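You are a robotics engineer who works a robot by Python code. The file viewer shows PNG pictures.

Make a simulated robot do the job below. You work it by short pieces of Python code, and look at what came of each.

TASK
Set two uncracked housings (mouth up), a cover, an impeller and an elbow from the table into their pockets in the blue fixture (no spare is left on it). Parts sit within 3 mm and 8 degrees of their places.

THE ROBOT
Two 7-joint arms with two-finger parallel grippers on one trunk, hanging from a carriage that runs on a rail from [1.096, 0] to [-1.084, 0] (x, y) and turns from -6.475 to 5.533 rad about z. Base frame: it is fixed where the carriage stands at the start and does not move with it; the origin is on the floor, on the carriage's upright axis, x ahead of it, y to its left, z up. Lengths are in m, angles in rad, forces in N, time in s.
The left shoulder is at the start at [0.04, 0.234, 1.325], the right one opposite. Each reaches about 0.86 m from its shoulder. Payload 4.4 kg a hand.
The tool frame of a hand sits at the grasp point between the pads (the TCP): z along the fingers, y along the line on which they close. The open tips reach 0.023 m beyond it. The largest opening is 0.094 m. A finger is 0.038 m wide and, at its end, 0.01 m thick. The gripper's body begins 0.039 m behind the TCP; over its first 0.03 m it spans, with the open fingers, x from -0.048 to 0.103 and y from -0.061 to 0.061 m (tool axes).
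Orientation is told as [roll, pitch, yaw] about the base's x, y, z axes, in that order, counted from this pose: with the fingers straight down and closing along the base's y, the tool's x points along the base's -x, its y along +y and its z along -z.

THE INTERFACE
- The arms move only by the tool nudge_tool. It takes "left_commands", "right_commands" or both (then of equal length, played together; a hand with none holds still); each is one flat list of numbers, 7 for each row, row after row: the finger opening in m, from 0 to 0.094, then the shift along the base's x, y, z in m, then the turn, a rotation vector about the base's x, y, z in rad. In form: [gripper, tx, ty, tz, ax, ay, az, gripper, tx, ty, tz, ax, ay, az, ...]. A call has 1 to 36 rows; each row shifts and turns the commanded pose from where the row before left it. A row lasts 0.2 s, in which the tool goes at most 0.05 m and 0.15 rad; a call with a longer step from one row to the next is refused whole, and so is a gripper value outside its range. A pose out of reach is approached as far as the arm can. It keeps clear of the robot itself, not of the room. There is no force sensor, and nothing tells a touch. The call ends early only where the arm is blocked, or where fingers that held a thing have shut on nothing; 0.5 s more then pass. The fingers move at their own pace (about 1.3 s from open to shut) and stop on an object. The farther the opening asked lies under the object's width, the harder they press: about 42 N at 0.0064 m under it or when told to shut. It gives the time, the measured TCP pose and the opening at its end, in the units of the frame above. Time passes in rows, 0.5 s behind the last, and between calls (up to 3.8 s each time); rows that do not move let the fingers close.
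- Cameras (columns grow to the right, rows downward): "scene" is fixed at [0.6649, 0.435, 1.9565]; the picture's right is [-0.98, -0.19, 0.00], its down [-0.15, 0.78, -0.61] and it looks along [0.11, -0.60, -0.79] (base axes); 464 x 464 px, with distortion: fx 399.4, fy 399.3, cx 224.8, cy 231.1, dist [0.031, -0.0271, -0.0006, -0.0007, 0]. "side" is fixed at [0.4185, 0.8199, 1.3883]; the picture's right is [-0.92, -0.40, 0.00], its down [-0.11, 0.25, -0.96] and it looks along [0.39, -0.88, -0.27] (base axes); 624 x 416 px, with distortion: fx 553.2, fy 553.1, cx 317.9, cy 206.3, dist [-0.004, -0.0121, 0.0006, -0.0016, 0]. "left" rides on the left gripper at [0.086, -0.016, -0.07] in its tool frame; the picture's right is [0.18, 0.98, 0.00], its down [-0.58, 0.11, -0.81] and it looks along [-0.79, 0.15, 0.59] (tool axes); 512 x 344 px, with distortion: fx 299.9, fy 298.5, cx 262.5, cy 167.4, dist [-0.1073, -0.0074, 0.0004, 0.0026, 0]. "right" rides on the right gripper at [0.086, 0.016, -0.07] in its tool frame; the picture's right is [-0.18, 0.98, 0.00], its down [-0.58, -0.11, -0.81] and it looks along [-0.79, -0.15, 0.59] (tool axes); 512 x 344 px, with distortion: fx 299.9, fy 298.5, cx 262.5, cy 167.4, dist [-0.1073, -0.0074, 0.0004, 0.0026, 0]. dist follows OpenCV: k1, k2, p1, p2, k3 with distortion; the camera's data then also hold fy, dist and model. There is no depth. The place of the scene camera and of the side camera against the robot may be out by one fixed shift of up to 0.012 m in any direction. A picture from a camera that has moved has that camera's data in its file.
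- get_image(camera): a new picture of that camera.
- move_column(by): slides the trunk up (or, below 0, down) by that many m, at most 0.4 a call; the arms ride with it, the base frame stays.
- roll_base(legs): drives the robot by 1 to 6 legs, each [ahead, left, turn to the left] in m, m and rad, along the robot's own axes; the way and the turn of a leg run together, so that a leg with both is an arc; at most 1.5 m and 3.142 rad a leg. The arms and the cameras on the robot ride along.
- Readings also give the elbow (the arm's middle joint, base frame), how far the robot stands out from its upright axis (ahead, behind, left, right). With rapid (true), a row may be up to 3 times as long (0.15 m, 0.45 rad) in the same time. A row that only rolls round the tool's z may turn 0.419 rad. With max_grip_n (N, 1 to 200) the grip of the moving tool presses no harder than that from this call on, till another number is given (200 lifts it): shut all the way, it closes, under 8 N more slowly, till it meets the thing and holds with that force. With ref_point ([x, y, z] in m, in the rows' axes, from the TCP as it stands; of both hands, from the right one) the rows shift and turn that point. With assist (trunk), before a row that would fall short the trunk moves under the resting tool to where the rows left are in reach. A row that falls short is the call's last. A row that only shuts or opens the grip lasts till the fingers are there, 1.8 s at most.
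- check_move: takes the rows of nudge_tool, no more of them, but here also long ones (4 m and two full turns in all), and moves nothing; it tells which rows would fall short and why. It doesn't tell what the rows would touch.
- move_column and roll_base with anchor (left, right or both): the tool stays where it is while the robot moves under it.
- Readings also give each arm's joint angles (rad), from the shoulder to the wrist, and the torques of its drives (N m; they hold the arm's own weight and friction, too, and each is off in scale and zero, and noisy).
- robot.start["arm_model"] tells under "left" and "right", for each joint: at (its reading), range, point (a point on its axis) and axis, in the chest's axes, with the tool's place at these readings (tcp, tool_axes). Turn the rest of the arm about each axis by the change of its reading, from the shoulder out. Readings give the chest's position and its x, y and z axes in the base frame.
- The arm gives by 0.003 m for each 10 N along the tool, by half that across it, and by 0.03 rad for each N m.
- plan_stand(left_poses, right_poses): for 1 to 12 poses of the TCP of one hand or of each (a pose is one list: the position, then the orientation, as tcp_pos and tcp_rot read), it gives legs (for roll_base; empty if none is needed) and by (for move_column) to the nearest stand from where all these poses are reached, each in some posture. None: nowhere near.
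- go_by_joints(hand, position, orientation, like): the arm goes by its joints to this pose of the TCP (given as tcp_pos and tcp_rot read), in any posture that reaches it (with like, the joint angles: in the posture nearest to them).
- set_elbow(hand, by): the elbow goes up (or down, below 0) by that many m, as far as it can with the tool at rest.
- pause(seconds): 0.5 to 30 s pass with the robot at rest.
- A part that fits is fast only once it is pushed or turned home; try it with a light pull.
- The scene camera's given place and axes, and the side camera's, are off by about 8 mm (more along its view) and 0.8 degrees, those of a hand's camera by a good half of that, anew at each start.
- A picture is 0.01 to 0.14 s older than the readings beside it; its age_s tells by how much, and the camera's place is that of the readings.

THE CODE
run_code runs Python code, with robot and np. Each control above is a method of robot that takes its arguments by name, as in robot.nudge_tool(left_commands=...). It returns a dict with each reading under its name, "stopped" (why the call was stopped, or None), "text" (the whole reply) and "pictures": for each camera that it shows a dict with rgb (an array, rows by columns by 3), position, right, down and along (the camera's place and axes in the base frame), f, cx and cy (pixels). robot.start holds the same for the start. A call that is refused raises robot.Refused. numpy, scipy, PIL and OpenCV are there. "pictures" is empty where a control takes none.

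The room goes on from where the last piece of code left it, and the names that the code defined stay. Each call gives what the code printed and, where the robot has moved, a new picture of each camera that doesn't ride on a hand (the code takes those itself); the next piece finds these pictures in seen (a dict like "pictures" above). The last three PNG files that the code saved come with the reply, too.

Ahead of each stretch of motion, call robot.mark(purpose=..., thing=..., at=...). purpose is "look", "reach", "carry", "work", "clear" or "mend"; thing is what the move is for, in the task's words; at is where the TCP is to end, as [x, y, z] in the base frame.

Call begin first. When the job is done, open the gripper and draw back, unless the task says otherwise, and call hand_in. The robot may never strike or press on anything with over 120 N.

Request:
begin()

```text
The code runs in /workdir/runs/start0.
clock: 0.0
left_tcp_pos: [0.521, 0.3739, 1.3548]
left_tcp_rot: [0.0, 0.0, 0.0]
left_opening: 0.094
left_joint angles: [1.909, 0.993, -1.511, 1.588, 1.772, -1.909, 0.635]
left_joint torques: [19.27, -4.95, 8.13, 0.31, -0.06, -0.14, 0.0]
left_elbow: [0.2572, 0.5312, 1.404]
right_tcp_pos: [0.413, -0.4906, 1.3289]
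right_tcp_rot: [-0.002, -0.001, 0.0]
right_opening: 0.094
right_joint angles: [-0.154, 2.012, 0.258, 1.817, 2.012, -1.545, 0.332]
right_joint torques: [6.51, 16.4, 5.46, -2.78, 0.14, -0.16, 0.06]
right_elbow: [0.0971, -0.5706, 1.4848]
trunk travel left (down, up): [-0.462, 0.308]
robot x, y, heading: [-0.0038, -0.0041, 0.003]
stands out: [0.574, 0.094, 0.602, 0.648]
chest position: [0.0001, 0.0004, 1.3241]
chest axes: [[1.0, 0.0, 0.0], [0.0, 1.0, 0.0], [0.0, 0.0, 1.0]]
at 0 s; pictures: scene, side
```

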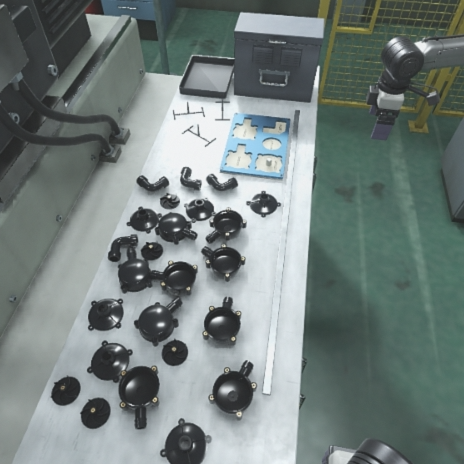

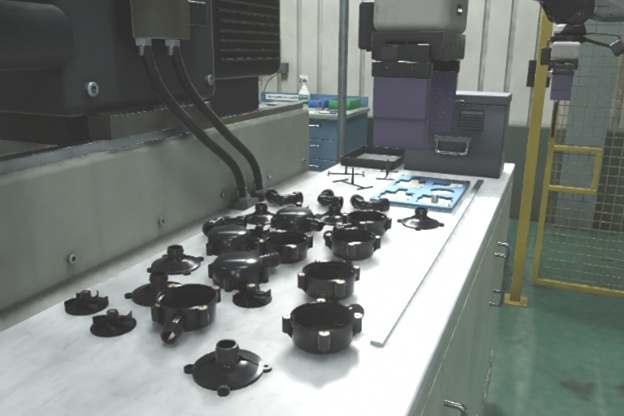

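```python
import cv2, pprint
from PIL import Image
s=robot.start
for k,v in s.items():
    if k not in('pictures',): print(k, v)
P={}
for c in ['scene','side','left','right']:
    r=robot.get_image(camera=c)
    p=r['pictures'][c]; P[c]=p
    print(c,{k:v for k,v in p.items() if k!='rgb'})
def up(img,name,f=3,box=None):
    if box: img=img[box[1]:box[3],box[0]:box[2]]
    Image.fromarray(cv2.resize(img,None,fx=f,fy=f,interpolation=cv2.INTER_CUBIC)).save(name)
up(P['scene']['rgb'],'a.png',3)
up(P['side']['rgb'],'b.png',2.5)
up(np.vstack([P['left']['rgb'],P['right']['rgb']]),'c.png',2)
```

```text
stopped None
text clock: 0.0
left_tcp_pos: [0.521, 0.3739, 1.3548]
left_tcp_rot: [0.0, 0.0, 0.0]
left_opening: 0.094
left_joint angles: [1.909, 0.993, -1.511, 1.588, 1.772, -1.909, 0.635]
left_joint torques: [19.27, -4.95, 8.13, 0.31, -0.06, -0.14, 0.0]
left_elbow: [0.2572, 0.5312, 1.404]
right_tcp_pos: [0.413, -0.4906, 1.3289]
right_tcp_rot: [-0.002, -0.001, 0.0]
right_opening: 0.094
right_joint angles: [-0.154, 2.012, 0.258, 1.817, 2.012, -1.545, 0.332]
right_joint torques: [6.51, 16.4, 5.46, -2.78, 0.14, -0.16, 0.06]
right_elbow: [0.0971, -0.5706, 1.4848]
trunk travel left (down, up): [-0.462, 0.308]
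robot x, y, heading: [-0.0038, -0.0041, 0.003]
stands out: [0.574, 0.094, 0.602, 0.648]
chest position: [0.0001, 0.0004, 1.3241]
chest axes: [[1.0, 0.0, 0.0], [0.0, 1.0, 0.0], [0.0, 0.0, 1.0]]
clock 0.0
left_tcp_pos [0.521, 0.3739, 1.3548]
left_tcp_rot [0.0, 0.0, 0.0]
left_opening 0.094
left_joint angles [1.909, 0.993, -1.511, 1.588, 1.772, -1.909, 0.635]
left_joint torques [19.27, -4.95, 8.13, 0.31, -0.06, -0.14, 0.0]
left_elbow [0.2572, 0.5312, 1.404]
right_tcp_pos [0.413, -0.4906, 1.3289]
right_tcp_rot [-0.002, -0.001, 0.0]
right_opening 0.094
right_joint angles [-0.154, 2.012, 0.258, 1.817, 2.012, -1.545, 0.332]
right_joint torques [6.51, 16.4, 5.46, -2.78, 0.14, -0.16, 0.06]
right_elbow [0.0971, -0.5706, 1.4848]
trunk travel left (down, up) [-0.462, 0.308]
robot x, y, heading [-0.0038, -0.0041, 0.003]
stands out [0.574, 0.094, 0.602, 0.648]
chest position [0.0001, 0.0004, 1.3241]
chest axes [[1.0, 0.0, 0.0], [0.0, 1.0, 0.0], [0.0, 0.0, 1.0]]
arm_model {'left': {'at': [1.91009, 0.99362, -1.51076, 1.58877, 1.77151, -1.90869, 0.63582], 'range': [[-1.15192, 2.96706], [-0.40143, 2.56563], [-2.56563, 2.56563], [0.03491, 2.51327], [-2.86234, 2.86234], [-2.00713, 2.00713], [-3.00197, 3.00197]], 'point': [[0.04, 0.1614, 0.0], [0.04, 0.2343, 0.0], [0.0978, 0.3285, 0.0204], [0.2567, 0.5312, 0.0785], [0.3524, 0.4988, 0.1189], [0.5204, 0.3749, 0.1924], [0.5204, 0.3749, 0.1374]], 'axis': [[0.0, -1.0, 0.0], [-0.3328, 0.0, 0.943], [-0.5145, -0.838, -0.1816], [0.3797, -0.0328, -0.9245], [-0.7594, 0.5596, -0.3317], [-0.5934, -0.8049, 0.0005], [0.0001, 0.0005, 1.0]], 'slides': [False, False, False, False, False, False, False], 'tcp': [0.5204, 0.3748, 0.0304], 'tool_axes': [[-1.0, -0.0007, 0.0001], [-0.0007, 1.0, -0.0005], [-0.0001, -0.0005, -1.0]]}, 'right': {'at': [-0.15359, 2.01219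, 0.25779, 1.81602, 2.01254, -1.54462, 0.33161], 'range': [[-1.15192, 2.96706], [-0.40143, 2.56563], [-2.56563, 2.56563], [0.03491, 2.51327], [-2.86234, 2.86234], [-2.00713, 2.00713], [-3.00197, 3.00197]], 'point': [[0.04, -0.1614, 0.0], [0.04, -0.2344, 0.0], [0.0473, -0.3359, 0.0474], [0.0955, -0.5696, 0.1606], [0.2034, -0.5623, 0.1714], [0.4127, -0.4903, 0.1658], [0.4128, -0.4904, 0.1108]], 'axis': [[0.0, -1.0, 0.0], [-0.9882, 0.0, 0.1531], [0.0654, -0.9042, 0.4221], [-0.1181, 0.413, 0.903], [0.9453, 0.3252, -0.0251], [0.3253, -0.9456, 0.0016], [0.0016, -0.0012, -1.0]], 'slides': [False, False, False, False, False, False, False], 'tcp': [0.4129, -0.4905, 0.0038], 'tool_axes': [[-1.0, 0.0003, -0.0016], [0.0003, 1.0, -0.0012], [0.0016, -0.0012, -1.0]]}}
scene {'position': array([0.6649, 0.435 , 1.9565]), 'right': array([-0.9827, -0.1853,  0.    ]), 'down': array([-0.1466,  0.7773, -0.6118]), 'along': array([ 0.1134, -0.6012, -0.791 ]), 'f': 399.4, 'cx': 224.8, 'cy': 231.1, 'fy': 399.3, 'dist': array([ 0.031 , -0.0271, -0.0006, -0.0007,  0.    ]), 'model': 'radial', 'age_s': 0.042}
side {'position': array([0.4185, 0.8199, 1.3883]), 'right': array([-0.916 , -0.4011,  0.    ]), 'down': array([-0.1089,  0.2486, -0.9625]), 'along': array([ 0.3861, -0.8816, -0.2714]), 'f': 553.2, 'cx': 317.9, 'cy': 206.3, 'fy': 553.1, 'dist': array([-0.004 , -0.0121,  0.0006, -0.0016,  0.    ]), 'model': 'radial', 'age_s': 0.02}
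left {'position': array([0.435 , 0.3576, 1.424 ]), 'right': array([-1.850e-01,  9.828e-01,  3.000e-04]), 'down': array([0.5809, 0.1092, 0.8066]), 'along': array([ 0.7926,  0.1494, -0.5911]), 'f': 299.9, 'cx': 262.5, 'cy': 167.4, 'fy': 298.5, 'dist': array([-0.1073, -0.0074,  0.0004,  0.0026,  0.    ]), 'model': 'radial', 'age_s': 0.016}
right {'position': array([ 0.328 , -0.4744,  1.3978]), 'right': array([ 0.1835,  0.983 , -0.0019]), 'down': array([ 0.5791, -0.1065,  0.8083]), 'along': array([ 0.7944, -0.1494, -0.5888]), 'f': 299.9, 'cx': 262.5, 'cy': 167.4, 'fy': 298.5, 'dist': array([-0.1073, -0.0074,  0.0004,  0.0026,  0.    ]), 'model': 'radial', 'age_s': 0.041}
at 0 s; pictures: a.png, b.png, c.png
```

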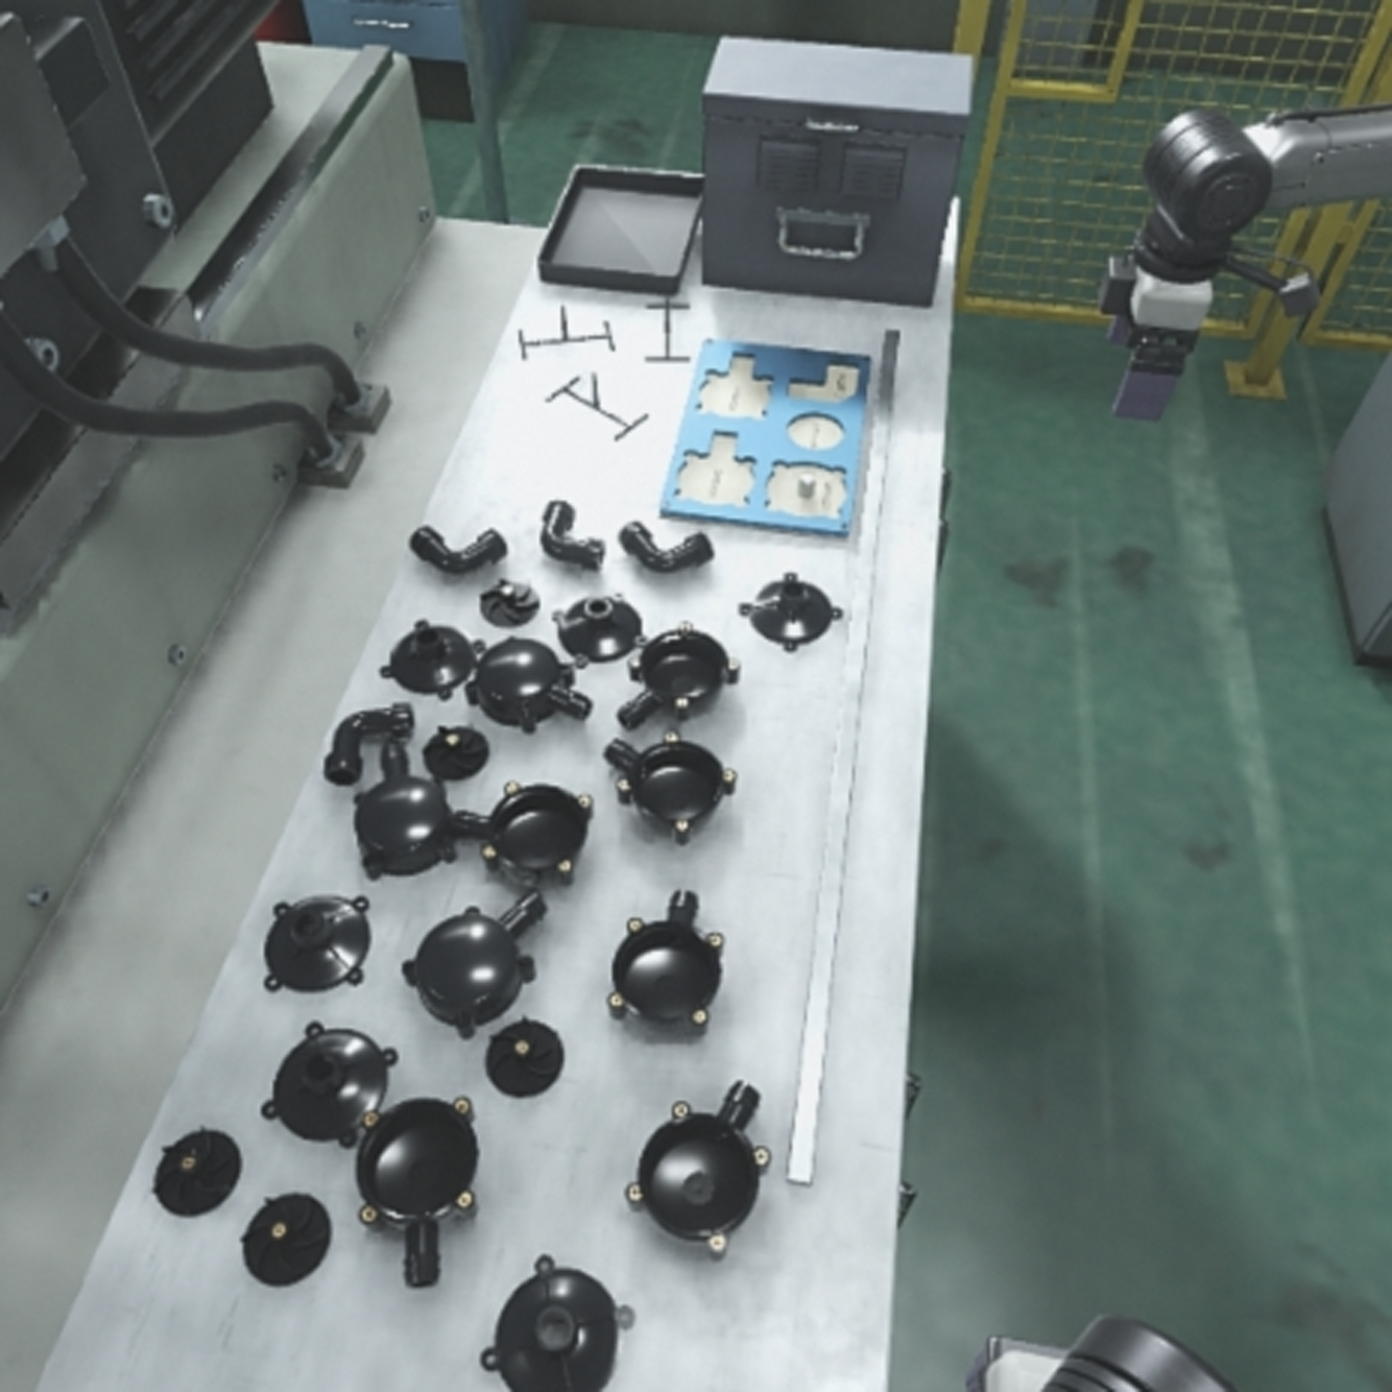

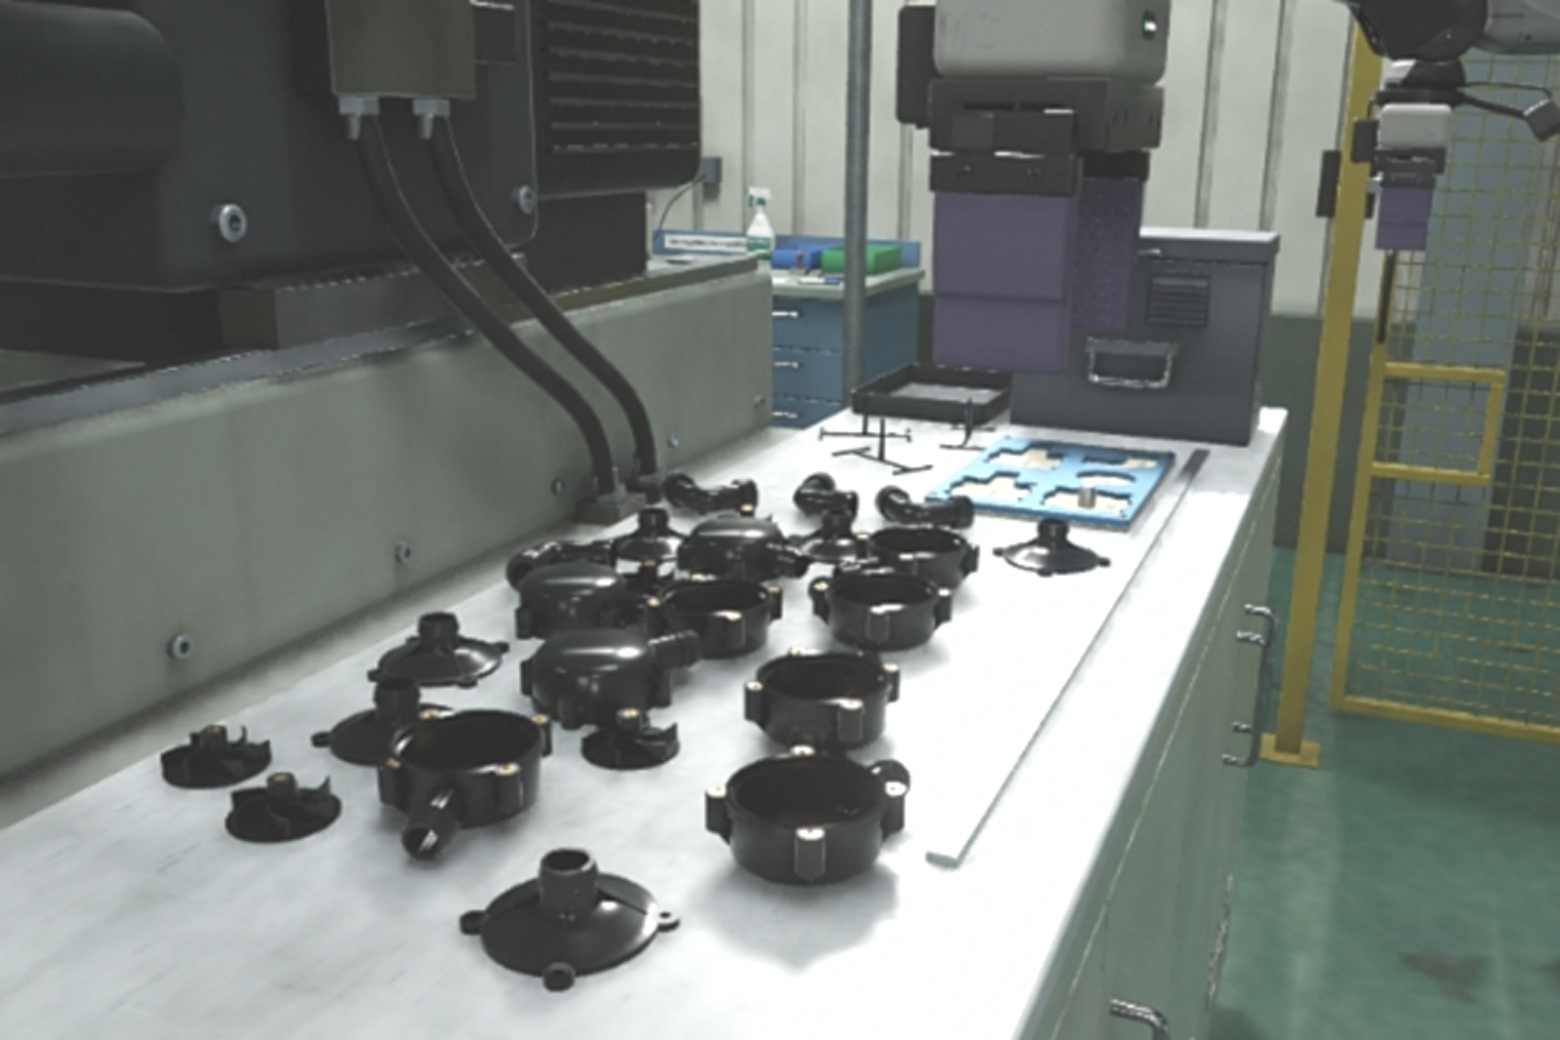

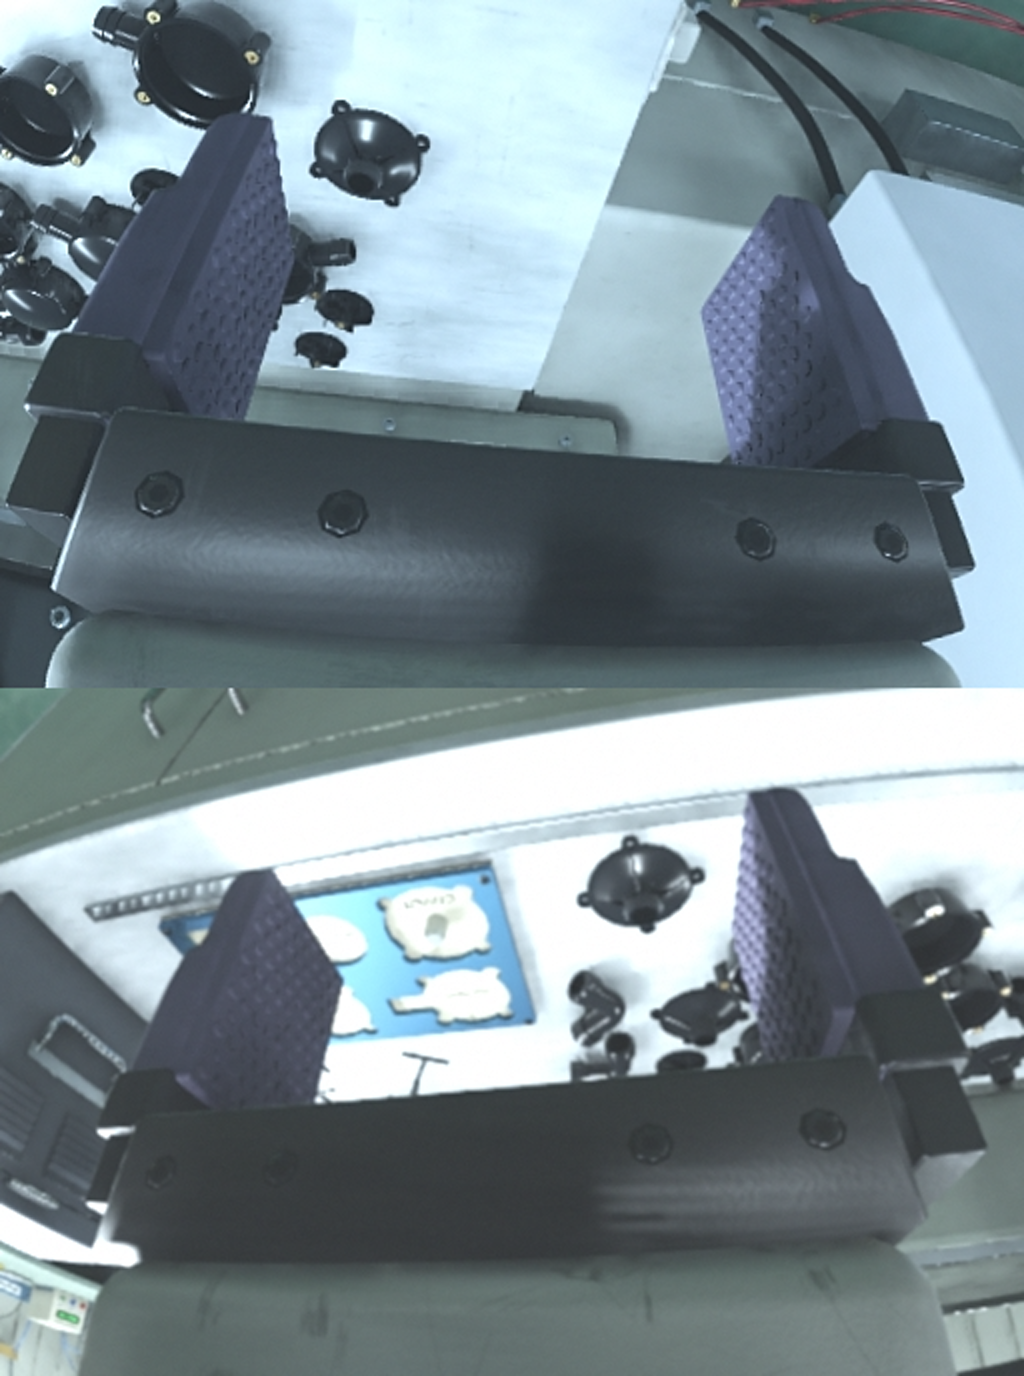

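```python
def Kof(p): return np.array([[p['f'],0,p['cx']],[0,p.get('fy',p['f']),p['cy']],[0,0,1.]])
def Rof(p):
    R=np.array([p['right'],p['down'],p['along']],float); u,_,v=np.linalg.svd(R); return u@v
def ray(p,uv):
    uv=np.array(uv,float).reshape(-1,1,2)
    n=cv2.undistortPointsIter(uv,Kof(p),np.array(p['dist'],float),None,None,(3,50,1e-9)).reshape(-1,2)
    d=np.c_[n,np.ones(len(n))]@Rof(p)
    return d/np.linalg.norm(d,axis=1)[:,None]
def proj(p,X):
    X=np.array(X,float).reshape(-1,3); c=(X-np.array(p['position']))@Rof(p).T
    x=c[:,0]/c[:,2]; y=c[:,1]/c[:,2]; k1,k2,p1,p2,k3=p['dist']; r2=x*x+y*y
    r2c=np.minimum(r2,2.0)
    g=1+k1*r2c+k2*r2c**2+k3*r2c**3
    xd=x*g+2*p1*x*y+p2*(r2+2*x*x); yd=y*g+p1*(r2+2*y*y)+2*p2*x*y
    return np.c_[p['f']*xd+p['cx'],p.get('fy',p['f'])*yd+p['cy']]
def onz(p,uv,z):
    d=ray(p,uv); o=np.array(p['position']); t=(z-o[2])/d[:,2]; return o+d*t[:,None]
def tri(obs):
    A=np.zeros((3,3));b=np.zeros(3)
    for p,uv in obs:
        d=ray(p,uv)[0];M=np.eye(3)-np.outer(d,d);A+=M;b+=M@np.array(p['position'])
    X=np.linalg.solve(A,b)
    return X,[np.round(proj(p,X)[0]-np.array(uv),1) for p,uv in obs]
def grab(c,n=1):
    ps=[robot.get_image(camera=c)['pictures'][c] for i in range(n)]
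    p=dict(ps[-1]); p['f32']=np.mean([q['rgb'].astype(np.float32) for q in ps],0); p['rgb']=np.clip(p['f32']+.5,0,255).astype(np.uint8)
    return p
a=grab('scene');b=grab('scene')
print(np.std(a['f32']-b['f32']))
r=robot.get_image(camera='side'); print(r['text'])
def gam(img,g=0.55): return (255*(np.clip(img,0,255)/255.)**g).astype(np.uint8)
up(a['rgb'],'a.png',12,(212,105,300,187))
up(P['side']['rgb'],'b.png',10,(360,160,490,240))
up(gam(a['rgb']),'c.png',6,(90,160,290,360))
```

```text
1.0844095
taken
at 0 s; pictures: a.png, b.png, c.png
```

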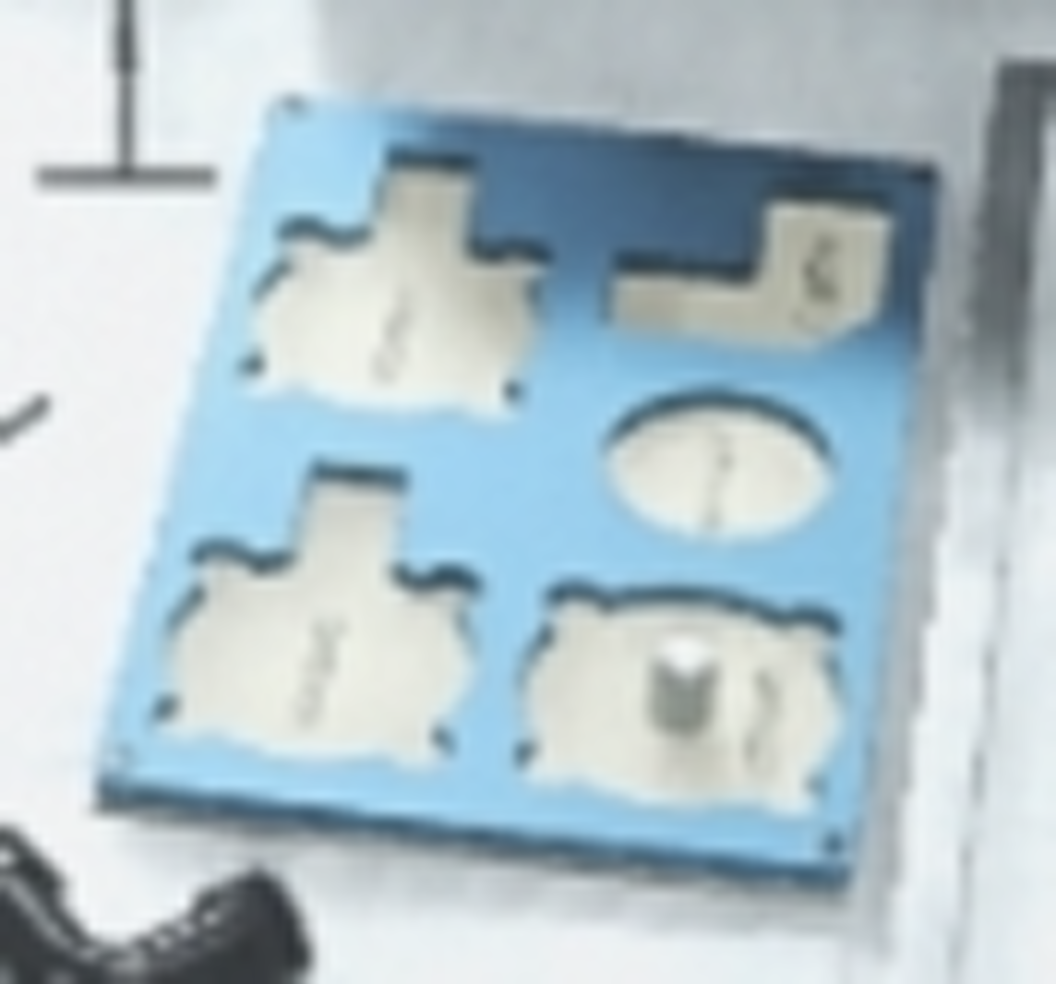

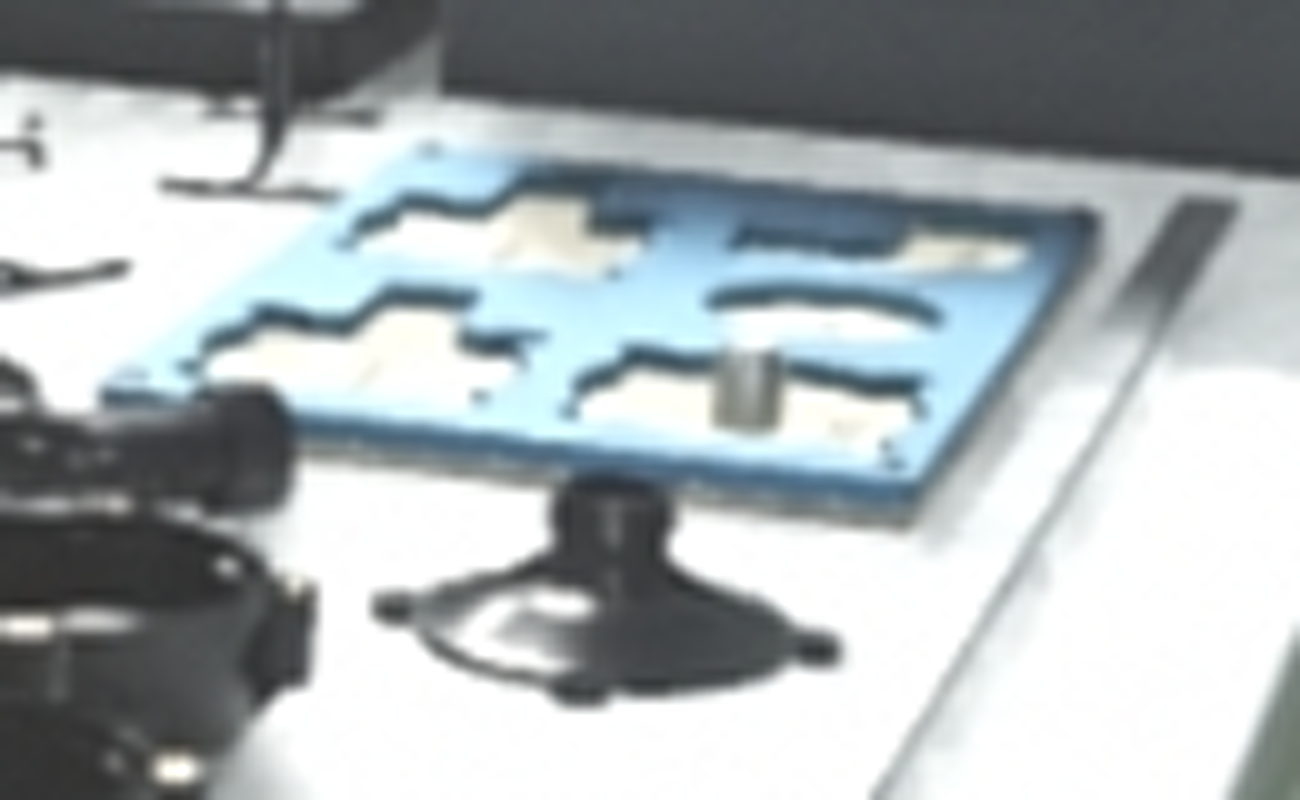

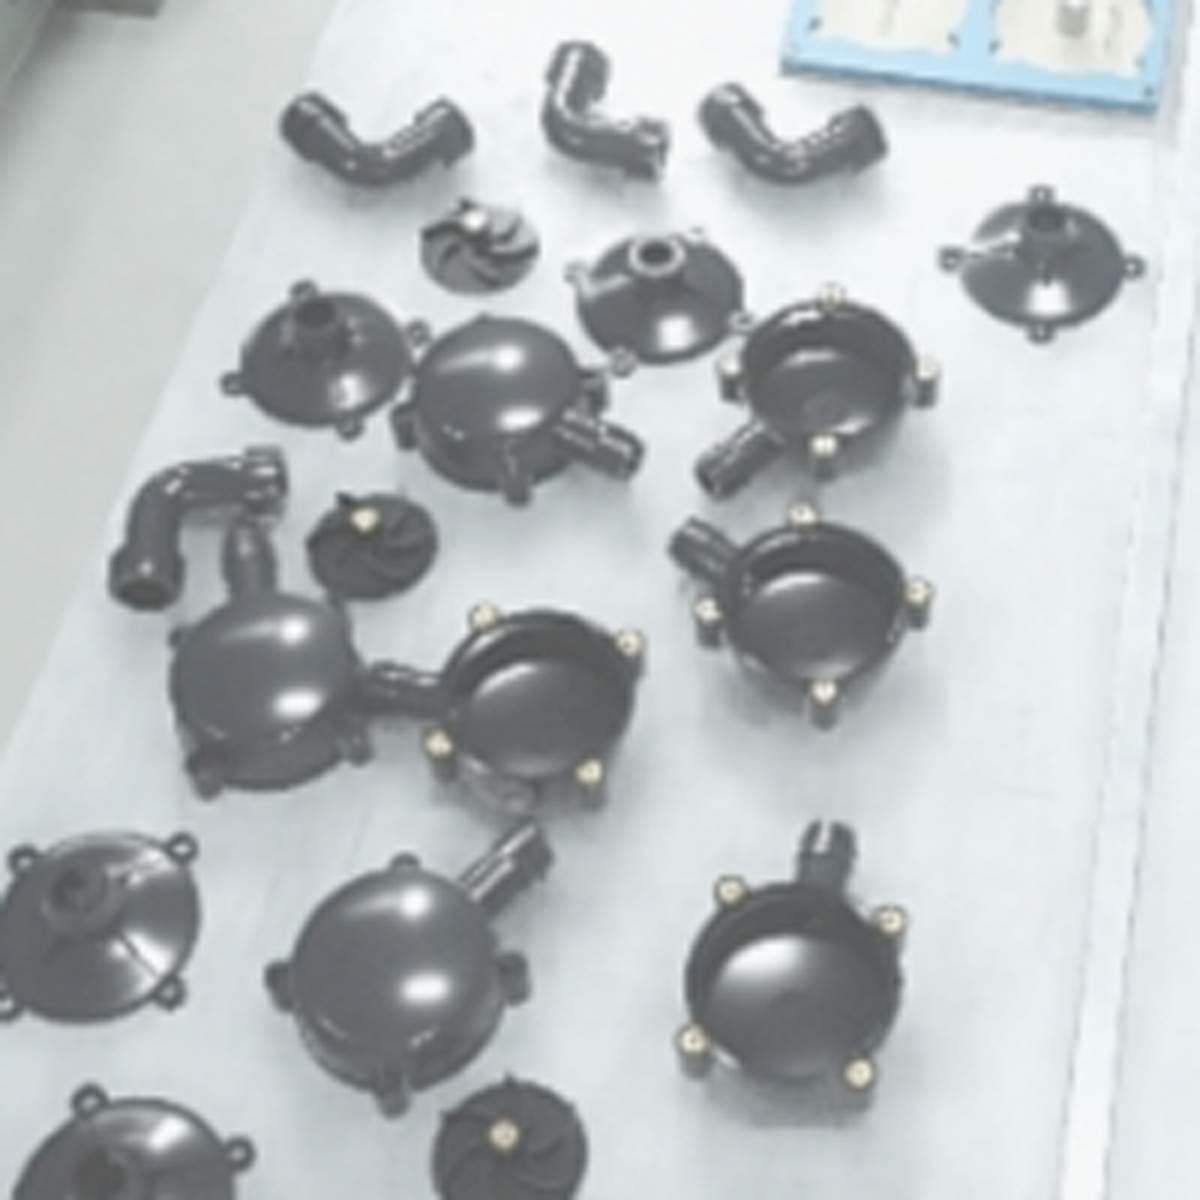

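```python
for c in ['scene','side','left','right']: P[c]=grab(c,12)
P0=dict(P)
def enh(p,box,f=8,lo=10,hi=140,g=0.8):
    im=p['f32'][box[1]:box[3],box[0]:box[2]]
    im=cv2.resize(im,None,fx=f,fy=f,interpolation=cv2.INTER_CUBIC)
    return (255*np.clip((im-lo)/(hi-lo),0,1)**g).astype(np.uint8)
def sv(im,n): Image.fromarray(im).save(n)
sv(enh(P['side'],(140,190,400,400),6),'a.png')
sv(enh(P['scene'],(100,280,280,464),8),'b.png')
sv(enh(P['left'],(0,0,230,190),6),'c.png')
```

```text
at 0 s; pictures: a.png, b.png, c.png
```

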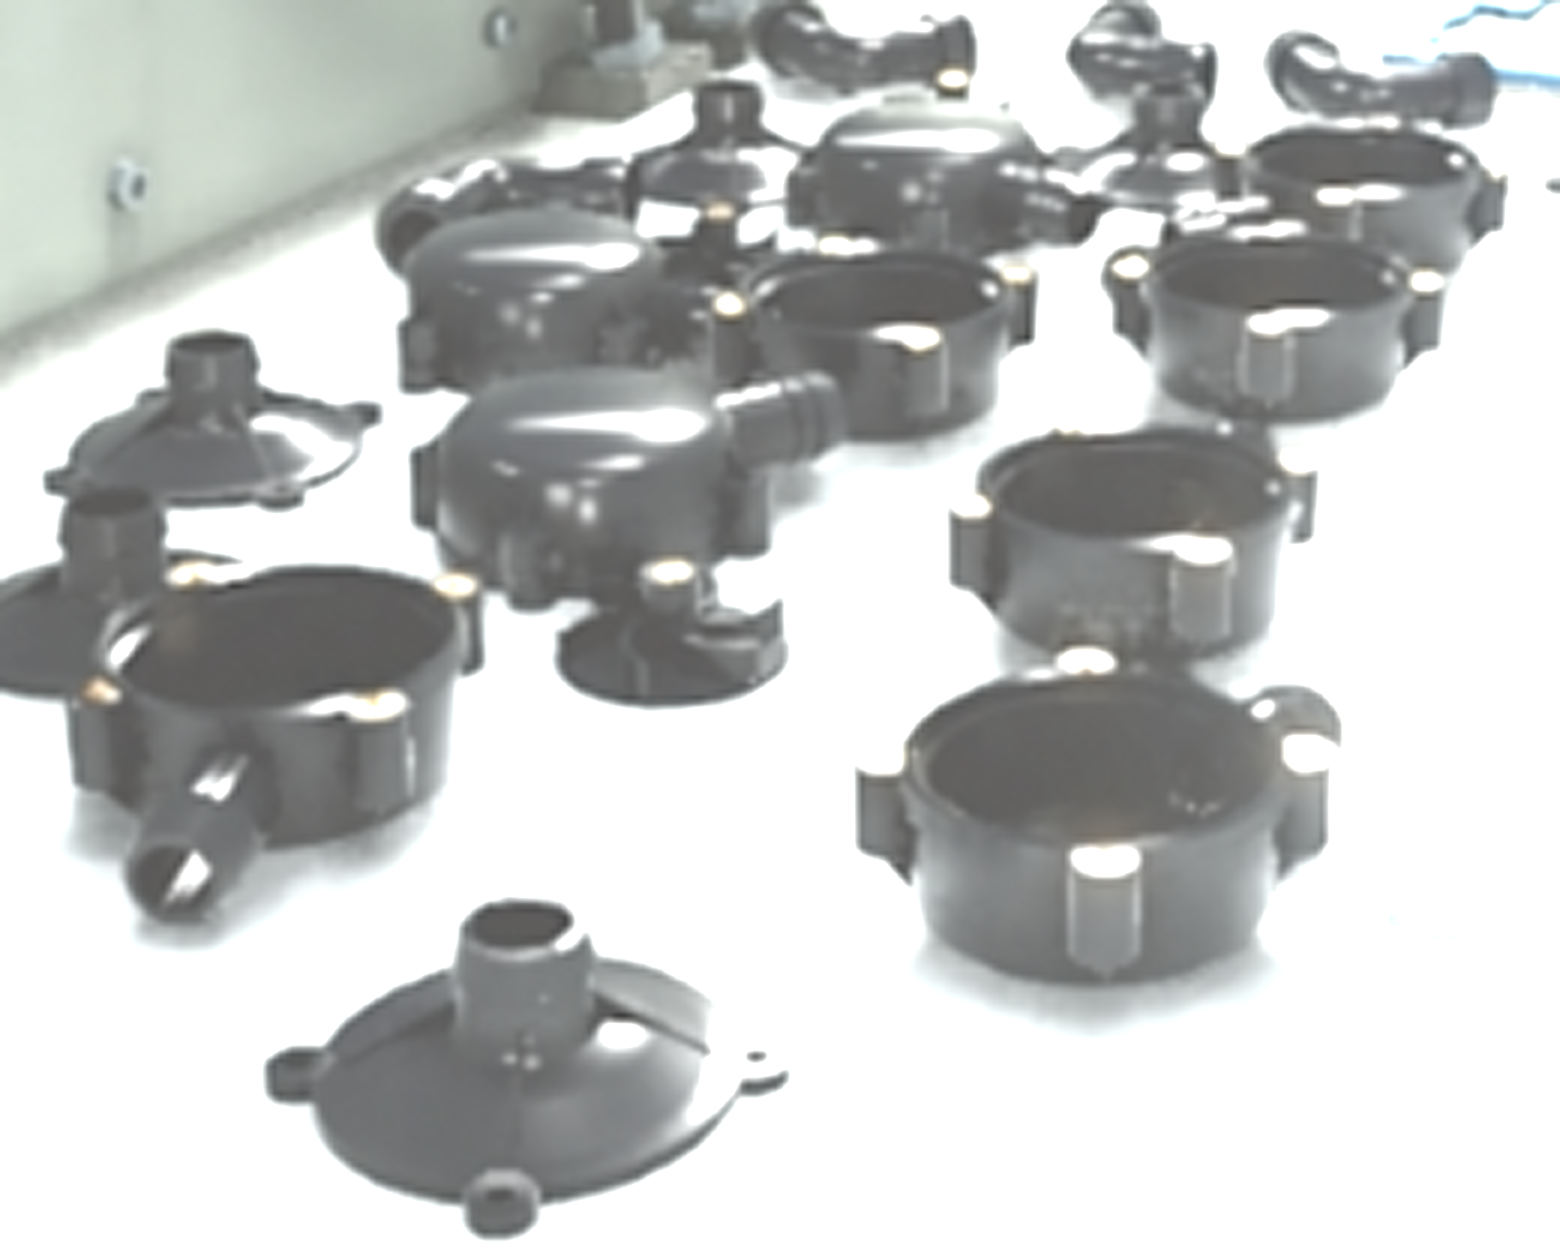

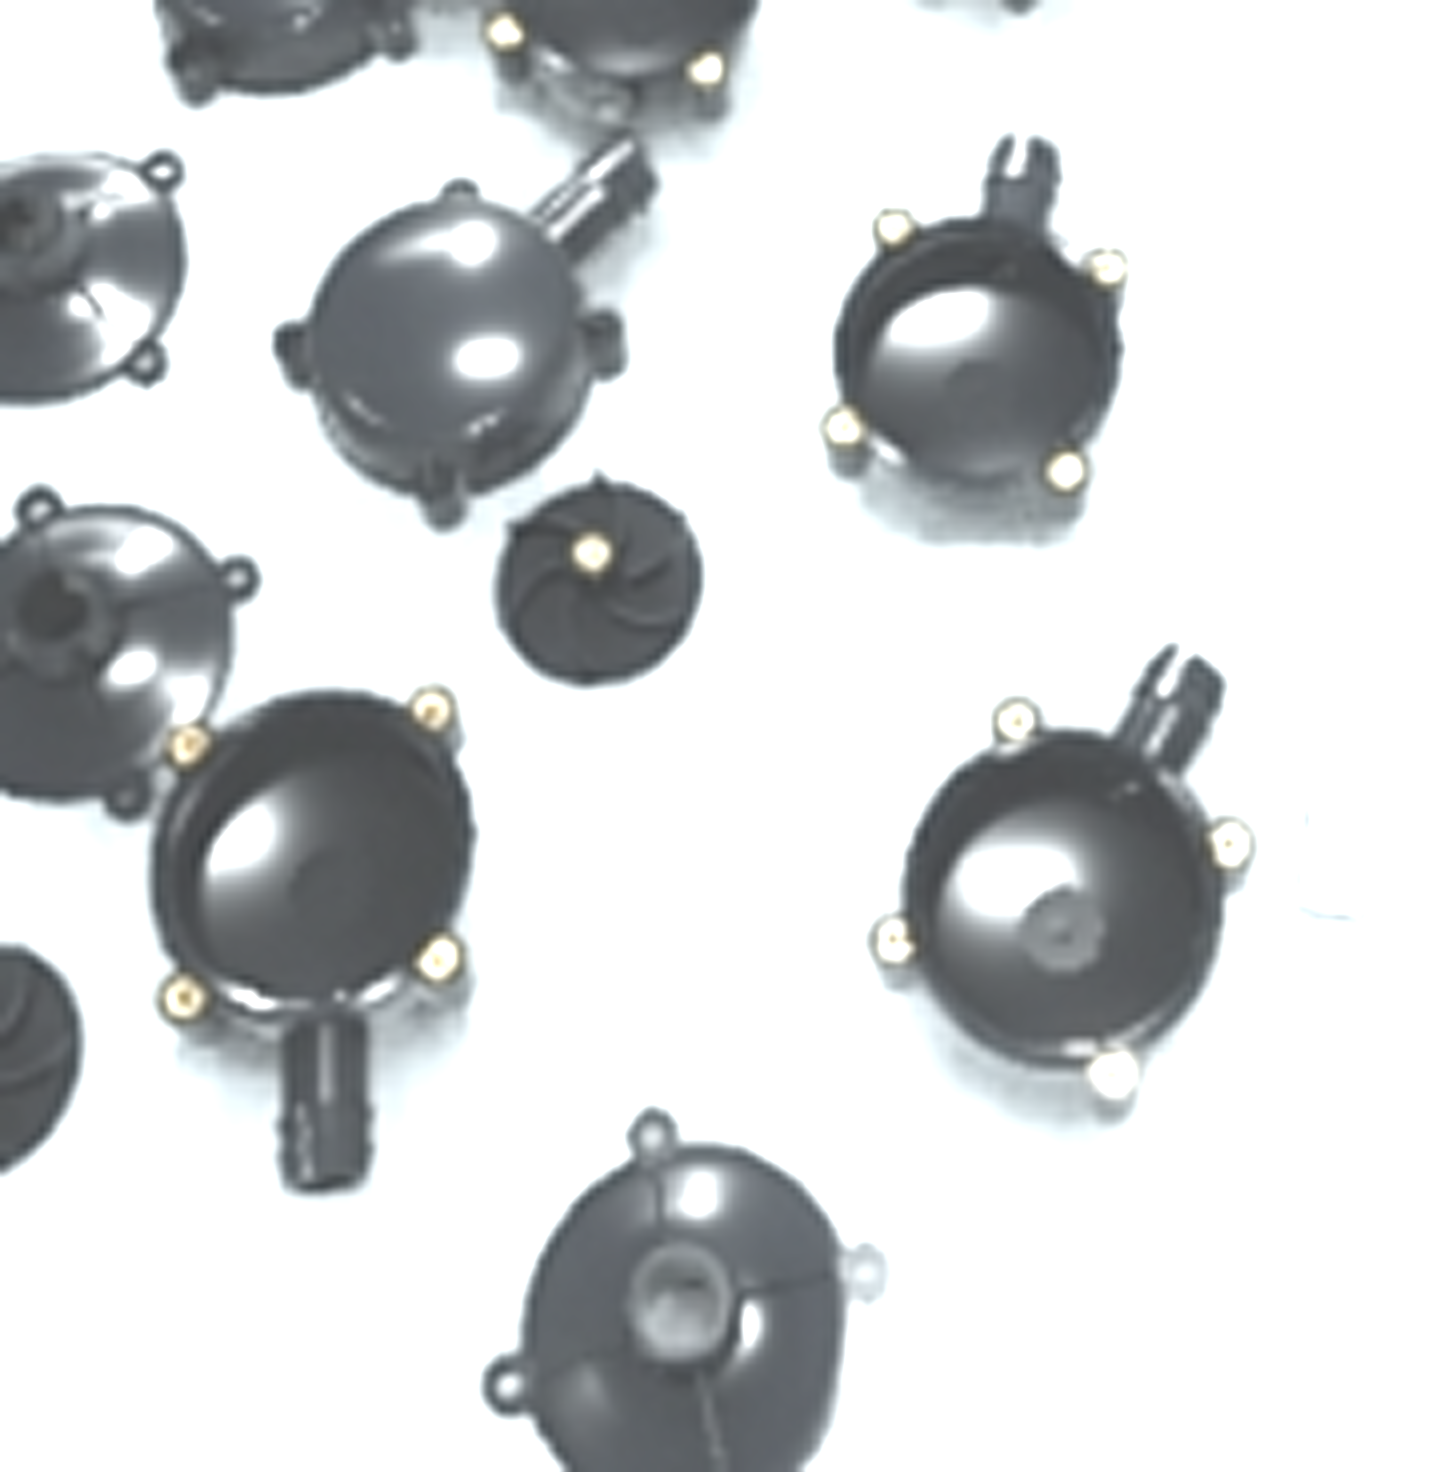

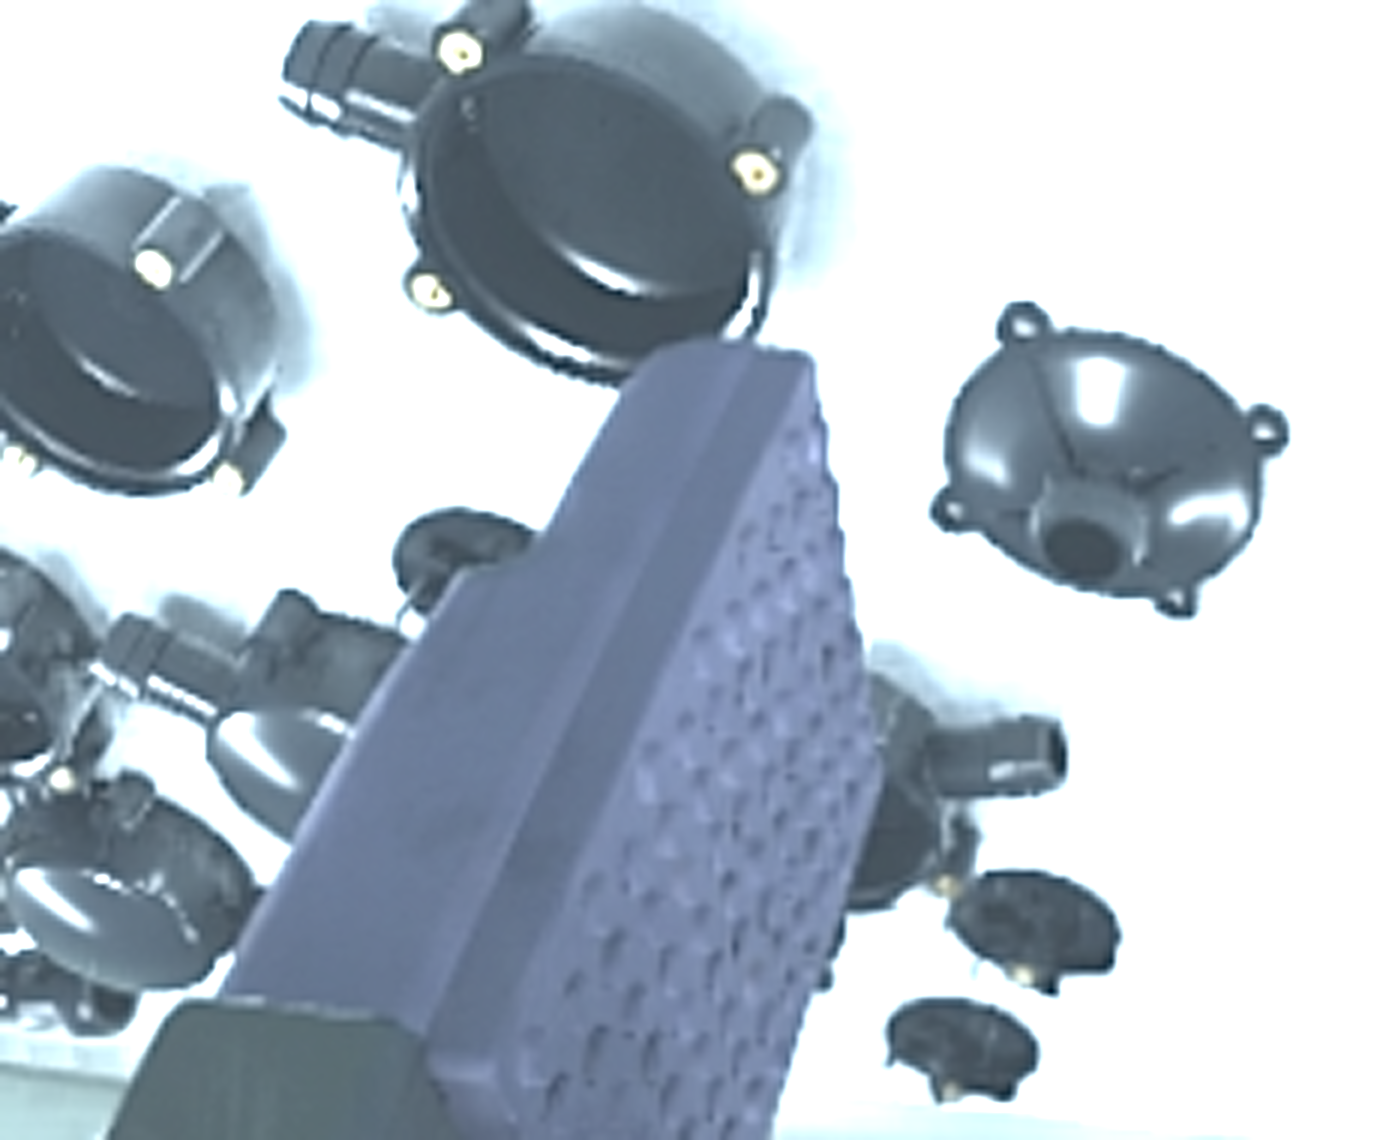

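```python
def brass(p,th=14):
    f=p['f32']; y=(f[...,0]+f[...,1])/2-f[...,2]
    y=y-np.median(y)*0
    m=(y>th).astype(np.uint8)
    m=cv2.morphologyEx(m,cv2.MORPH_CLOSE,np.ones((3,3),np.uint8))
    n,l,st,ce=cv2.connectedComponentsWithStats(m)
    return [(np.round(ce[i],1).tolist(),int(st[i,4])) for i in range(1,n) if 3<=st[i,4]<400]
print([b for b in brass(P['scene']) if b[0][1]>185 and b[0][0]<280])
print([b for b in brass(P['side'],10) if b[0][1]>195 and b[0][0]<400 and b[0][0]>60])
print([b for b in brass(P['left'],5) if b[0][0]<250])
S=P['scene'];D=P['side'];L=P['left'];Rr=P['right']
def z(box,f,uv): return (box[0]+(uv[0]+.5)/f-.5, box[1]+(uv[1]+.5)/f-.5)
sb=lambda uv:z((100,280),8,uv); db=lambda uv:z((140,190),6,uv); lb=lambda uv:z((0,0),6,uv)
for nm,o in dict(
 h1a=[(S,sb((1017,721))),(D,db((1086,661))),(L,lb((431,291)))],
 h1b=[(S,sb((1229,843))),(D,db((1308,751))),(L,lb((460,50)))],
 h1c=[(S,sb((1113,1074))),(D,db((1105,861))),(L,lb((756,171)))],
 h1d=[(S,sb((893,940))),(D,db((880,760)))],
 h2c=[(S,sb((1066,470))),(D,db((1203,549))),(L,lb((153,267)))],
 h2d=[(S,sb((843,427))),(D,db((972,505))),(L,lb((228,478)))],
 h6a=[(S,sb((431,709))),(D,db((455,586)))],
 h6b=[(S,sb((439,957))),(D,db((378,704)))],
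 h6c=[(S,sb((184,997))),(D,db((100,690))),(L,lb((947,883)))],
 imp=[(S,sb((592,552))),(D,db((670,572)))],
 f1=[(S,z((212,105),12,(848,868))),(D,z((360,160),10,(915,487)))],
 f2=[(S,z((212,105),12,(97,773))),(D,z((360,160),10,(103,387)))],
 f3=[(S,z((212,105),12,(937,163))),(D,z((360,160),10,(1097,212)))],
 pin=[(S,z((212,105),12,(686,655))),(D,z((360,160),10,(752,343)))],
 ).items():
    X,e=tri(o); print(nm,np.round(X,4),e)
up(P['right']['rgb'][::-1,::-1].copy(),'a.png',5,(512-380,344-220,512-60,344-50))
```

```text
[([150.3, 246.0], 7), ([242.5, 258.0], 6), ([170.5, 262.0], 6), ([194.5, 266.5], 4), ([226.5, 274.5], 4), ([162.5, 283.5], 12), ([188.0, 288.0], 9), ([211.0, 308.0], 9), ([238.0, 313.0], 9), ([205.0, 332.8], 10), ([232.9, 338.4], 11), ([173.5, 348.5], 12), ([153.5, 368.2], 13), ([226.0, 369.7], 7), ([123.0, 372.5], 16), ([253.0, 385.2], 10), ([62.3, 387.1], 9), ([154.5, 399.2], 18), ([211.1, 397.1], 8), ([122.4, 404.2], 16), ([92.6, 409.8], 16), ([238.5, 413.4], 11)]
[([298.3, 202.7], 15), ([344.0, 214.0], 3), ([259.5, 224.8], 10), ([278.3, 230.1], 9), ([327.9, 233.7], 16), ([309.0, 235.5], 16), ([376.9, 236.1], 8), ([261.2, 240.5], 18), ([293.1, 246.3], 16), ([318.4, 260.2], 8), ([355.5, 266.5], 12), ([302.4, 273.9], 11), ([339.9, 280.9], 8), ([171.5, 285.0], 24), ([251.5, 284.5], 20), ([215.4, 287.1], 26), ([85.2, 291.2], 8), ([320.2, 300.4], 8), ([156.1, 304.6], 17), ([202.2, 307.1], 29), ([111.9, 310.8], 12), ([287.9, 315.2], 15), ([323.9, 331.9], 8)]
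[([76.3, 8.2], 32), ([125.4, 28.1], 34), ([25.2, 44.6], 16), ([71.3, 48.2], 24), ([2.9, 76.1], 8), ([37.6, 79.6], 13)]
h1a [0.7177 0.121  1.0283] [array([ 0.8, -2.4]), array([1.5, 0. ]), array([4.6, 1.3])]
h1b [0.6517 0.1431 1.0267] [array([ 1.1, -2.4]), array([1.1, 0.3]), array([4.6, 2. ])]
h1c [0.6754 0.2098 1.0262] [array([ 0.5, -2.3]), array([1.2, 0.2]), array([3.8, 1.3])]
h1d [0.7413 0.1927 1.0298] [array([-0.1,  0. ]), array([ 0.1, -0. ])]
h2c [0.7163 0.043  1.0282] [array([ 1. , -2.4]), array([ 1.7, -0.2]), array([5.2, 1.4])]
h2d [0.786  0.0421 1.029 ] [array([ 1. , -2.5]), array([ 1.5, -0.2]), array([5.1, 1. ])]
h6a [0.8842 0.1556 1.033 ] [array([ 0.2, -0.1]), array([-0.4,  0. ])]
h6b [0.8623 0.2205 1.0329] [array([ 0.1, -0.1]), array([-0.2,  0. ])]
h6c [0.929  0.2377 1.0316] [array([ 0.4, -2.6]), array([ 1. , -0.2]), array([ 3.1, -0. ])]
imp [0.8542 0.0973 1.0187] [array([ 0.1, -0. ]), array([-0.1,  0. ])]
f1 [ 0.6525 -0.5554  1.0011] [array([ 0.6, -0.1]), array([-0.8,  0.1])]
f2 [ 0.867  -0.5482  1.0064] [array([ 0.4, -0.1]), array([-0.5,  0.1])]
f3 [ 0.6567 -0.8748  1.0046] [array([ 0.4, -0.1]), array([-0.5,  0.1])]
pin [ 0.7073 -0.6135  1.0197] [array([ 0.4, -0.1]), array([-0.6,  0.1])]
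at 0 s; pictures: a.png
```

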